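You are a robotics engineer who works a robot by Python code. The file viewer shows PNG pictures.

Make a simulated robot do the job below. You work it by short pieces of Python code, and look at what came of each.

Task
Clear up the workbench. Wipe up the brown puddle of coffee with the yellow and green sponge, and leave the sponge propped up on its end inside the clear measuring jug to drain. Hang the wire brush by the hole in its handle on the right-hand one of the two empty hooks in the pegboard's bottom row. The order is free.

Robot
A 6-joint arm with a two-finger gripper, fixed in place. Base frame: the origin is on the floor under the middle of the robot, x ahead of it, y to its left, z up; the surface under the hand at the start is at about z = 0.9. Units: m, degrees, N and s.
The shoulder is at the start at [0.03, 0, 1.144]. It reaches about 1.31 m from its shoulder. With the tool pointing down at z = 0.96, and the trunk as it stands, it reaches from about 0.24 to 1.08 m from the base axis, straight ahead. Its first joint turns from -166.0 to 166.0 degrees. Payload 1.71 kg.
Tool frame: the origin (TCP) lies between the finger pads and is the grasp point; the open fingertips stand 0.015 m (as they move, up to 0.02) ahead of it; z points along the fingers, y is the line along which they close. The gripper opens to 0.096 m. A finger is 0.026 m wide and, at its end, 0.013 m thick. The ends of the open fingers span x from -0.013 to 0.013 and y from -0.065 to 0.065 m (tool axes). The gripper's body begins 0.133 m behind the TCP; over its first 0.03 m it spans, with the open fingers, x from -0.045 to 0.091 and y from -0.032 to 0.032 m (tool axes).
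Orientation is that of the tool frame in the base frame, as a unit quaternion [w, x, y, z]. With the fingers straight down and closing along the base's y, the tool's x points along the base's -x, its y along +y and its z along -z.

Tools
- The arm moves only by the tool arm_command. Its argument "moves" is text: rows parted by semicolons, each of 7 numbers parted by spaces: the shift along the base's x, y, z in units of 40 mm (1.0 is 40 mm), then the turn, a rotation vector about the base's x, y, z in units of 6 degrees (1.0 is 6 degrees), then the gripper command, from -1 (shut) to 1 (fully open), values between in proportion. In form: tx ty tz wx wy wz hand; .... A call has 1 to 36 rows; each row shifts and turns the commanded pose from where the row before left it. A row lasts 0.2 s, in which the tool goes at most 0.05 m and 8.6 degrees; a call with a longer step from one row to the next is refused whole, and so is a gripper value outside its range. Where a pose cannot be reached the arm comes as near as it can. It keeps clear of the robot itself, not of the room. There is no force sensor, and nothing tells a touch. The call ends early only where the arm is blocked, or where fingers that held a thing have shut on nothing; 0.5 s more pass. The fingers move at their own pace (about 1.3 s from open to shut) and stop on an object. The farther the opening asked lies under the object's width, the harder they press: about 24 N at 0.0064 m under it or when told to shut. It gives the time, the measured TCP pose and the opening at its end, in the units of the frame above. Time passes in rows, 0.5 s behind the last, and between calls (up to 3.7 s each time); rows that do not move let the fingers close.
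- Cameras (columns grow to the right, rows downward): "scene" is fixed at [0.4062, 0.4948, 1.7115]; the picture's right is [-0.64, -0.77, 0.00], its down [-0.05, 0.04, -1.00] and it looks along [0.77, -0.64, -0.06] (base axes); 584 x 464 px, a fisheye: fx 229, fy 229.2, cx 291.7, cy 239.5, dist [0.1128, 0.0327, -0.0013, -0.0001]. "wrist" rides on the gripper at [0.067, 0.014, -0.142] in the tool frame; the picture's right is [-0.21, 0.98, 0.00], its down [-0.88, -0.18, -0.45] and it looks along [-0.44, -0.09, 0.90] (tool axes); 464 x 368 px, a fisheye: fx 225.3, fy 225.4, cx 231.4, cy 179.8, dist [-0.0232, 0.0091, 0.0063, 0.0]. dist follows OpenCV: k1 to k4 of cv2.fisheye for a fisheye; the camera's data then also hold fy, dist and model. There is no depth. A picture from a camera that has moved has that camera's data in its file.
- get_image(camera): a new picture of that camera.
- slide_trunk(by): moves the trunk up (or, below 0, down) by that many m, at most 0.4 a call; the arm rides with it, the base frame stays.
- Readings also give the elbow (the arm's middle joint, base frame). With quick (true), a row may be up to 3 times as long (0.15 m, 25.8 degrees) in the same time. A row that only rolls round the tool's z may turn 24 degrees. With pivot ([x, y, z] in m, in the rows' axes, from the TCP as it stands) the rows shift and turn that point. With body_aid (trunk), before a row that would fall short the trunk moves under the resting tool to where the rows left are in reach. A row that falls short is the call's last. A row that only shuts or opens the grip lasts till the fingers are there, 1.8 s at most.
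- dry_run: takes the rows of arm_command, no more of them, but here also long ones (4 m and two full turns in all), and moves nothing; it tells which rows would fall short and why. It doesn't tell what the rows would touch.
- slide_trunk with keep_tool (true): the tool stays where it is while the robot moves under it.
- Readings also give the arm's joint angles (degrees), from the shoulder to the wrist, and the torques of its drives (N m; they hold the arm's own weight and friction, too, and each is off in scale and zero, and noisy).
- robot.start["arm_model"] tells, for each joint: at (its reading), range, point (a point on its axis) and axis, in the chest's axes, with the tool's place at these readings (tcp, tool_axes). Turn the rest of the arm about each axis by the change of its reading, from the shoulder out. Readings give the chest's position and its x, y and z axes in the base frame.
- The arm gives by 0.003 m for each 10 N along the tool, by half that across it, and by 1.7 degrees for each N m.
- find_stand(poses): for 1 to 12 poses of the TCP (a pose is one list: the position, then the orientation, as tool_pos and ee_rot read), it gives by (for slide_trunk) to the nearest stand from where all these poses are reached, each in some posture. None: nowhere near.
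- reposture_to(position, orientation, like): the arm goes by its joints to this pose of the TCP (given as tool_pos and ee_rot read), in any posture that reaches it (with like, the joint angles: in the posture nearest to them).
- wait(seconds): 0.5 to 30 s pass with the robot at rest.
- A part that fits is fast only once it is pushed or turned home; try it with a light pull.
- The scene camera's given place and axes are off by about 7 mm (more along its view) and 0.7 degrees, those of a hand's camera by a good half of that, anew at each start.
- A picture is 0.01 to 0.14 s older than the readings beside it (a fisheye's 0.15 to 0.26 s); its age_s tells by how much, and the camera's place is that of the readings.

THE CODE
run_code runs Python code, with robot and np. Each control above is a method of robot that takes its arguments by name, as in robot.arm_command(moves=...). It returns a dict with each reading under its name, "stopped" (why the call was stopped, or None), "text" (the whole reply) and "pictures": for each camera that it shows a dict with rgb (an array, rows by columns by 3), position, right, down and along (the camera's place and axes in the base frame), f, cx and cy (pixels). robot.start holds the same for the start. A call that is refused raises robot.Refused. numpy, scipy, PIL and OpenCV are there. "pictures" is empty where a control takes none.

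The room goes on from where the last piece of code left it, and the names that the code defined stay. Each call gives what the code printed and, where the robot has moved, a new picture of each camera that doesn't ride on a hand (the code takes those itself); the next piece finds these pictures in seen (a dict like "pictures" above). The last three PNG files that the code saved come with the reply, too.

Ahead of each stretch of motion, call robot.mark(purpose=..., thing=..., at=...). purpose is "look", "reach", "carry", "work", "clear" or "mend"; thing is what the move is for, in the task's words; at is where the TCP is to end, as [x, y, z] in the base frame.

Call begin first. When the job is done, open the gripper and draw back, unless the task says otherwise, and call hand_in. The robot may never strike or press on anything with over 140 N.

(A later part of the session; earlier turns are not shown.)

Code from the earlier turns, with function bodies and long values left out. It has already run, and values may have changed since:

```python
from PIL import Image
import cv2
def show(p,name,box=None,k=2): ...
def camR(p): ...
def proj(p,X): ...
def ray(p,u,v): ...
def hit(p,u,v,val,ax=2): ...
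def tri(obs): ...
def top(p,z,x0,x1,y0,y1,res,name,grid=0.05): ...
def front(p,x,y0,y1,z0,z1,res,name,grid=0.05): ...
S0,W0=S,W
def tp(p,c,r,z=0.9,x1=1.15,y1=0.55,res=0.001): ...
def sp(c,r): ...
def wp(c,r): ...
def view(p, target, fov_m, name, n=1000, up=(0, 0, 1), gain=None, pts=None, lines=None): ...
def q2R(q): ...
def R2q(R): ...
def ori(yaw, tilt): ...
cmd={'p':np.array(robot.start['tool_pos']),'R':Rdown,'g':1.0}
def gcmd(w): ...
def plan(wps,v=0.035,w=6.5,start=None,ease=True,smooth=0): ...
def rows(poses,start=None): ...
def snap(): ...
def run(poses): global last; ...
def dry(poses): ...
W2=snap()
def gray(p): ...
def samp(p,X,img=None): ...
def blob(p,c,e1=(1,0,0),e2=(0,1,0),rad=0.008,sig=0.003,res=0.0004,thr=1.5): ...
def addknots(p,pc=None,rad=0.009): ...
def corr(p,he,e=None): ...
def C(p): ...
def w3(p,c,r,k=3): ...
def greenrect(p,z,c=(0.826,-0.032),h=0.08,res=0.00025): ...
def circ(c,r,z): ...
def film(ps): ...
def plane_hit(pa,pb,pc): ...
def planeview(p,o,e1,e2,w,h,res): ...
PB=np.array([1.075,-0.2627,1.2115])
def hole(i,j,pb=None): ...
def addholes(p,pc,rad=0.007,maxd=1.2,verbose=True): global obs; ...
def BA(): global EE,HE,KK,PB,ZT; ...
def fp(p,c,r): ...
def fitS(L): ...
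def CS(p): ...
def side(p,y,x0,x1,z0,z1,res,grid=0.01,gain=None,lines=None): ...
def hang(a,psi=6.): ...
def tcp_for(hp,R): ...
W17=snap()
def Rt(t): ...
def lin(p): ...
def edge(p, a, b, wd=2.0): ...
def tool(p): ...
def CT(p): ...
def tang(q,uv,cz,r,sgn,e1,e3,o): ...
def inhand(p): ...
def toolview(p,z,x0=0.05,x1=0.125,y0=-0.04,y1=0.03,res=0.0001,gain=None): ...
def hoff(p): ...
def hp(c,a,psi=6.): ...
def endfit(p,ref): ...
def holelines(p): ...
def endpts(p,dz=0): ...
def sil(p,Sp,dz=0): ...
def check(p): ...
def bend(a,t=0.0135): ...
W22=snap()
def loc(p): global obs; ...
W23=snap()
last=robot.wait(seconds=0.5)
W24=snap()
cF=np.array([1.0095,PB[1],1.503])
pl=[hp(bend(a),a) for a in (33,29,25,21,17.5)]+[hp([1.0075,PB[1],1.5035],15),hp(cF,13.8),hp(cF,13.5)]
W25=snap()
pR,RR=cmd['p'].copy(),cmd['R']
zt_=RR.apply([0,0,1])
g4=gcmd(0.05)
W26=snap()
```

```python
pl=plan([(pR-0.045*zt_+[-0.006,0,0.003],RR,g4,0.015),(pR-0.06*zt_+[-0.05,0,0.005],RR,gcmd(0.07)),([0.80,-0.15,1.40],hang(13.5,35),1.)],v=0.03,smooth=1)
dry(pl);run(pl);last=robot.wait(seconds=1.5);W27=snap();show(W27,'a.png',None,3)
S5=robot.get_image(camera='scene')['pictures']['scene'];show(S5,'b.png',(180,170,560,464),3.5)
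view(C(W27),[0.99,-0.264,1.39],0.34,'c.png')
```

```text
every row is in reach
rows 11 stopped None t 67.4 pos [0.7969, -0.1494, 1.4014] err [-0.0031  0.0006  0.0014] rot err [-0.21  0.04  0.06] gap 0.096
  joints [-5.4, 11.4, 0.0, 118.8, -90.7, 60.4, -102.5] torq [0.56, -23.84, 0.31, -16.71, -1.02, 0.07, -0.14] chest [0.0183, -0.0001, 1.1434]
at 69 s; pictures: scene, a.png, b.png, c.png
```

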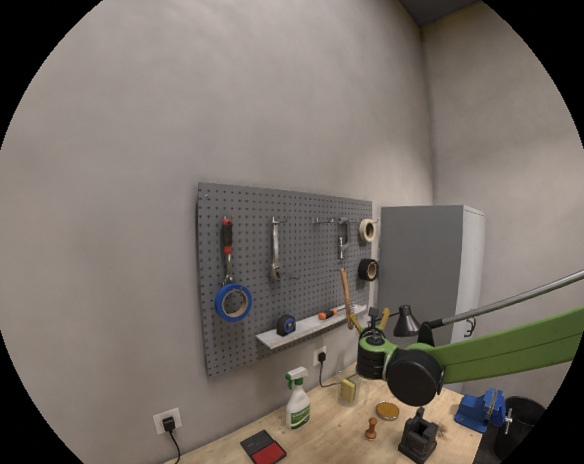

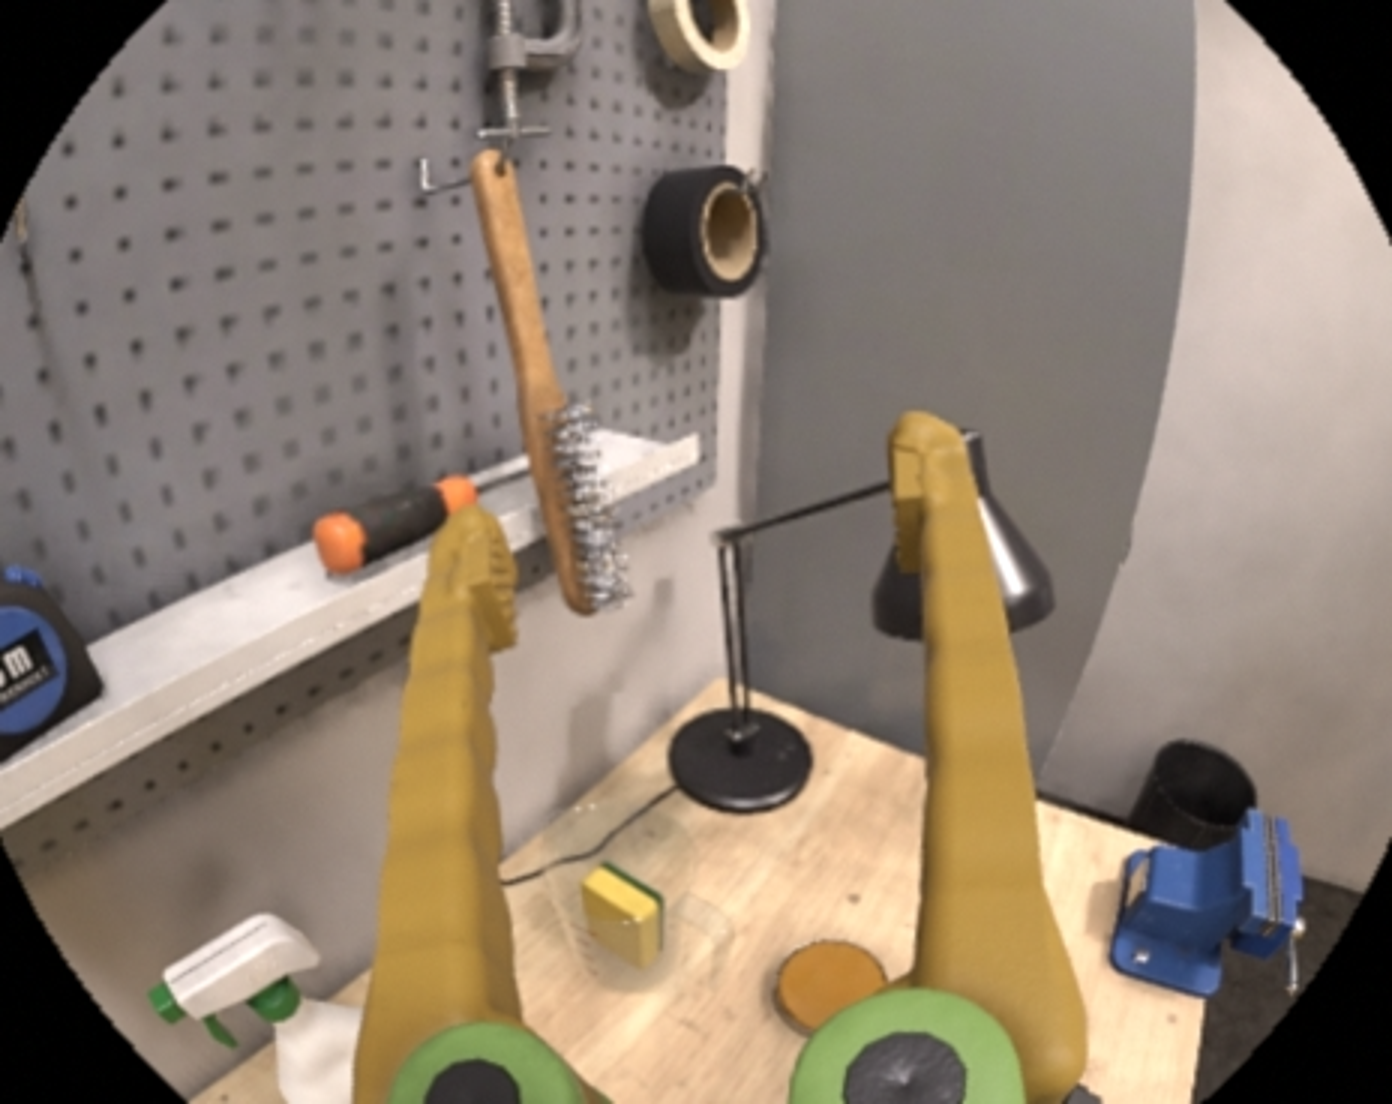

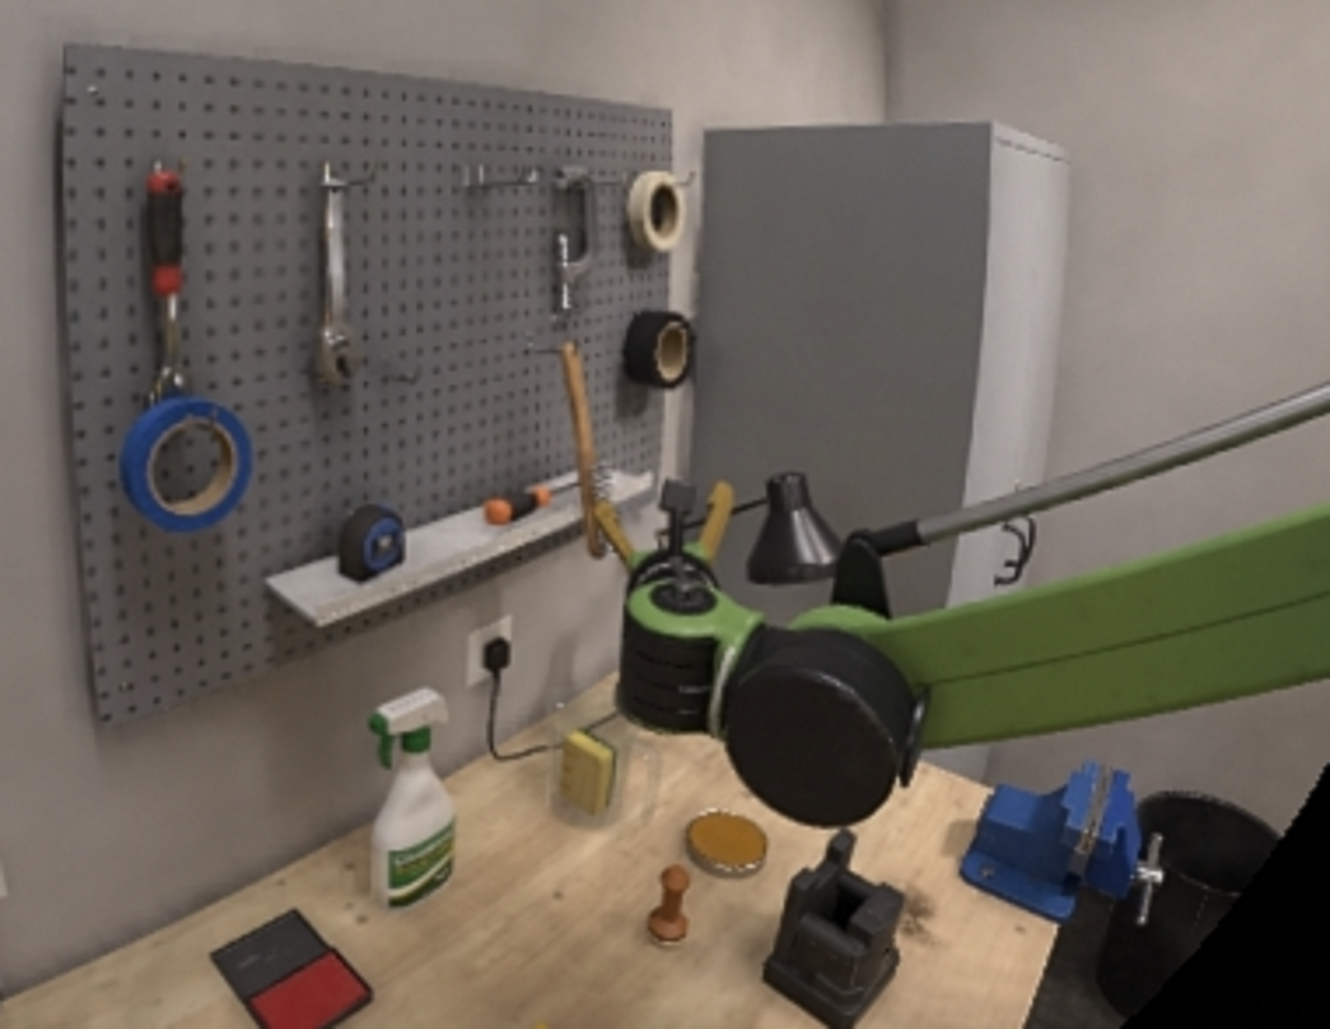

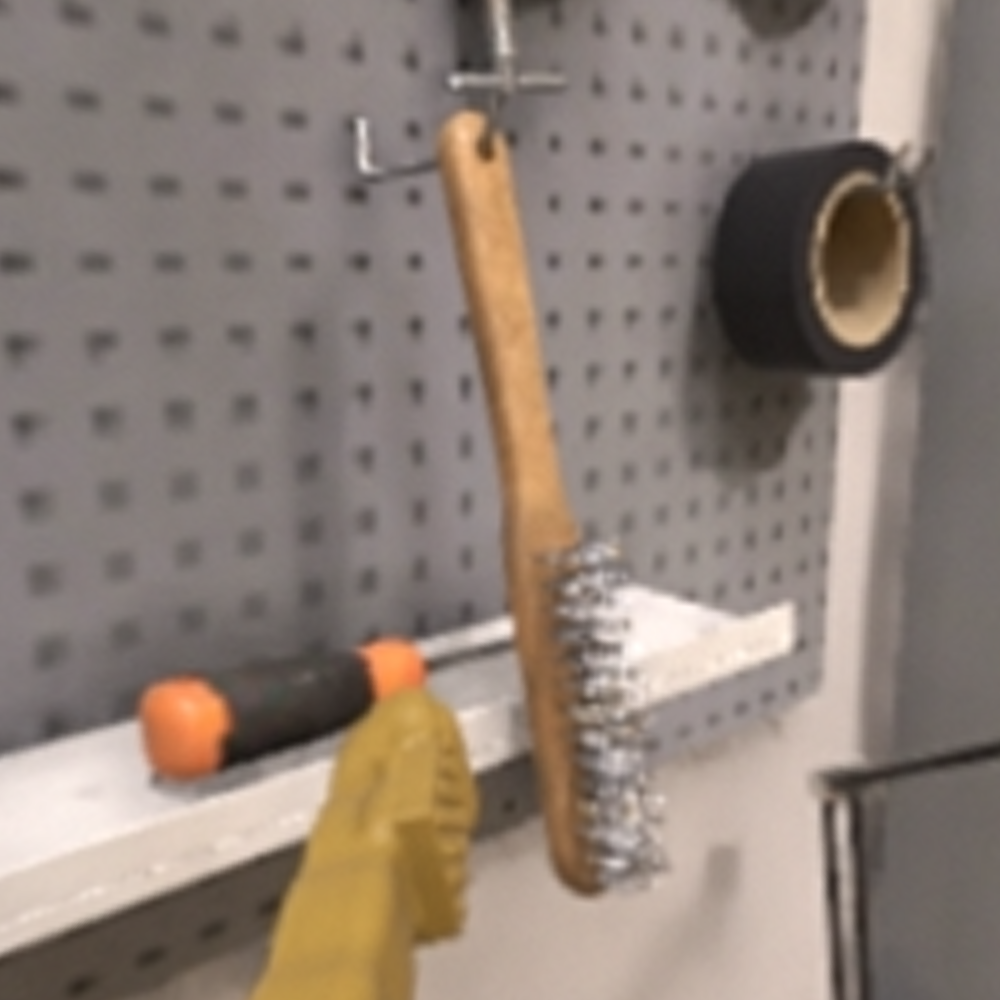

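```python
Image.fromarray(np.hstack([top(C(p),ZT,0.50,0.80,-0.18,0.18,0.0006,None,0) for p in (W2,W17)])).save('a.png')
d=np.abs(cv2.GaussianBlur(np.asarray(S5['rgb'],np.float32)-np.asarray(S0['rgb'],np.float32),(0,0),0.7))*4
show(np.clip(d,0,255),'b.png',(180,170,560,464),3)
side(C(W27),PB[1],0.90,1.10,1.22,1.56,0.0004,grid=0.02).save('c.png')
```

```text
at 69 s; pictures: a.png, b.png, c.png
```

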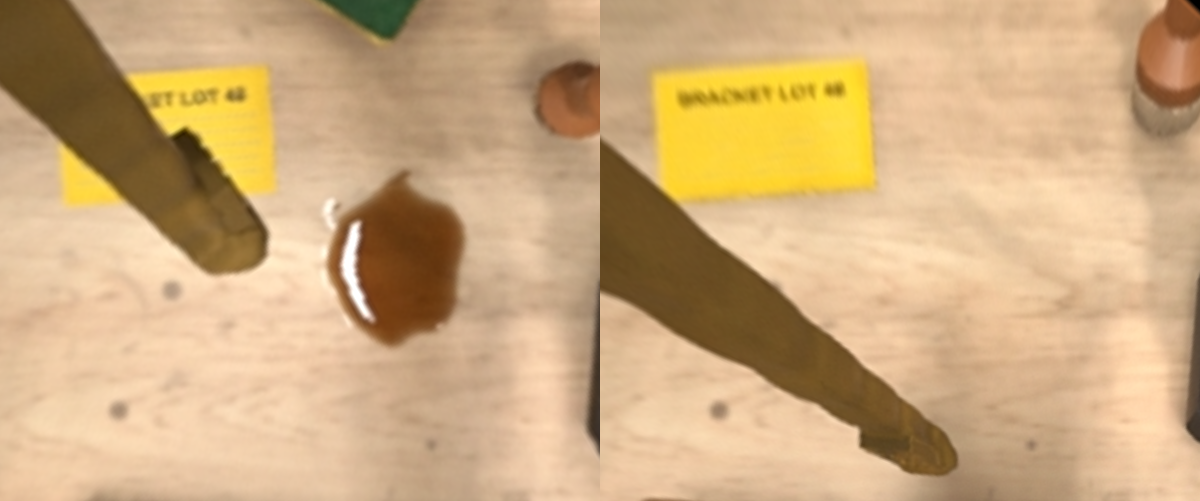

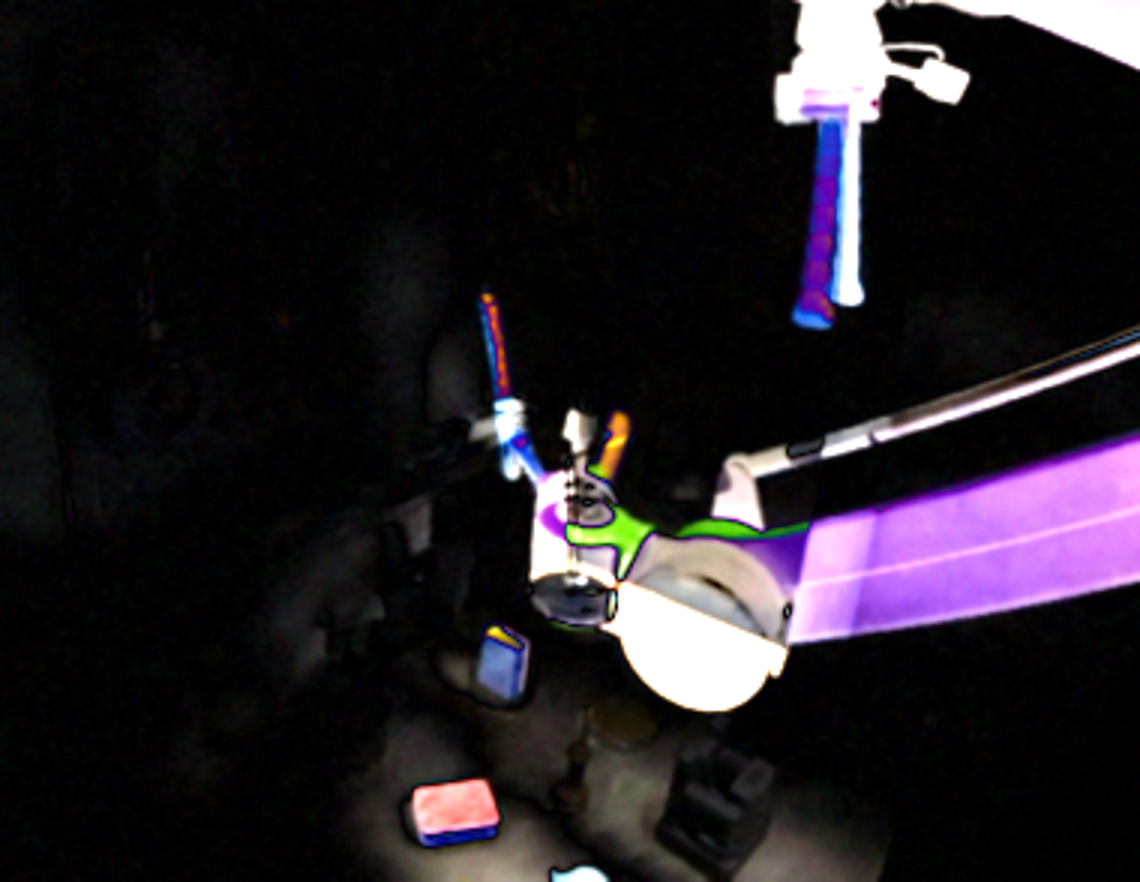

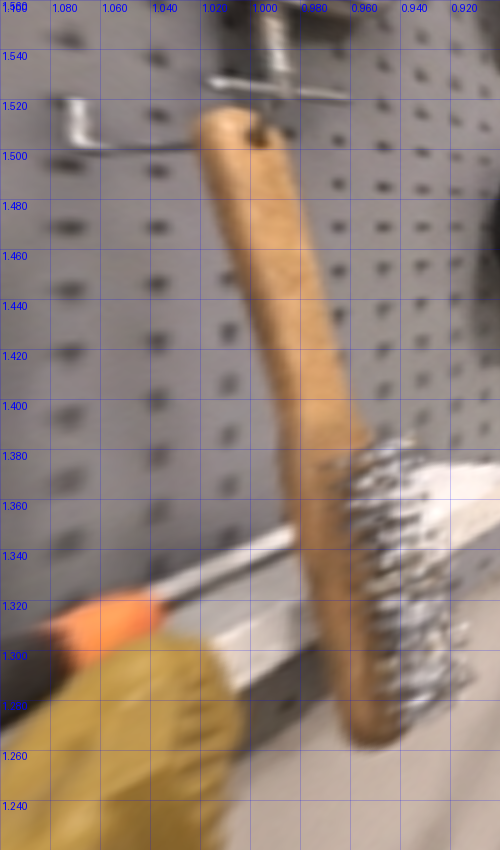

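Request:
hand_in()

```text
Handed in.
```

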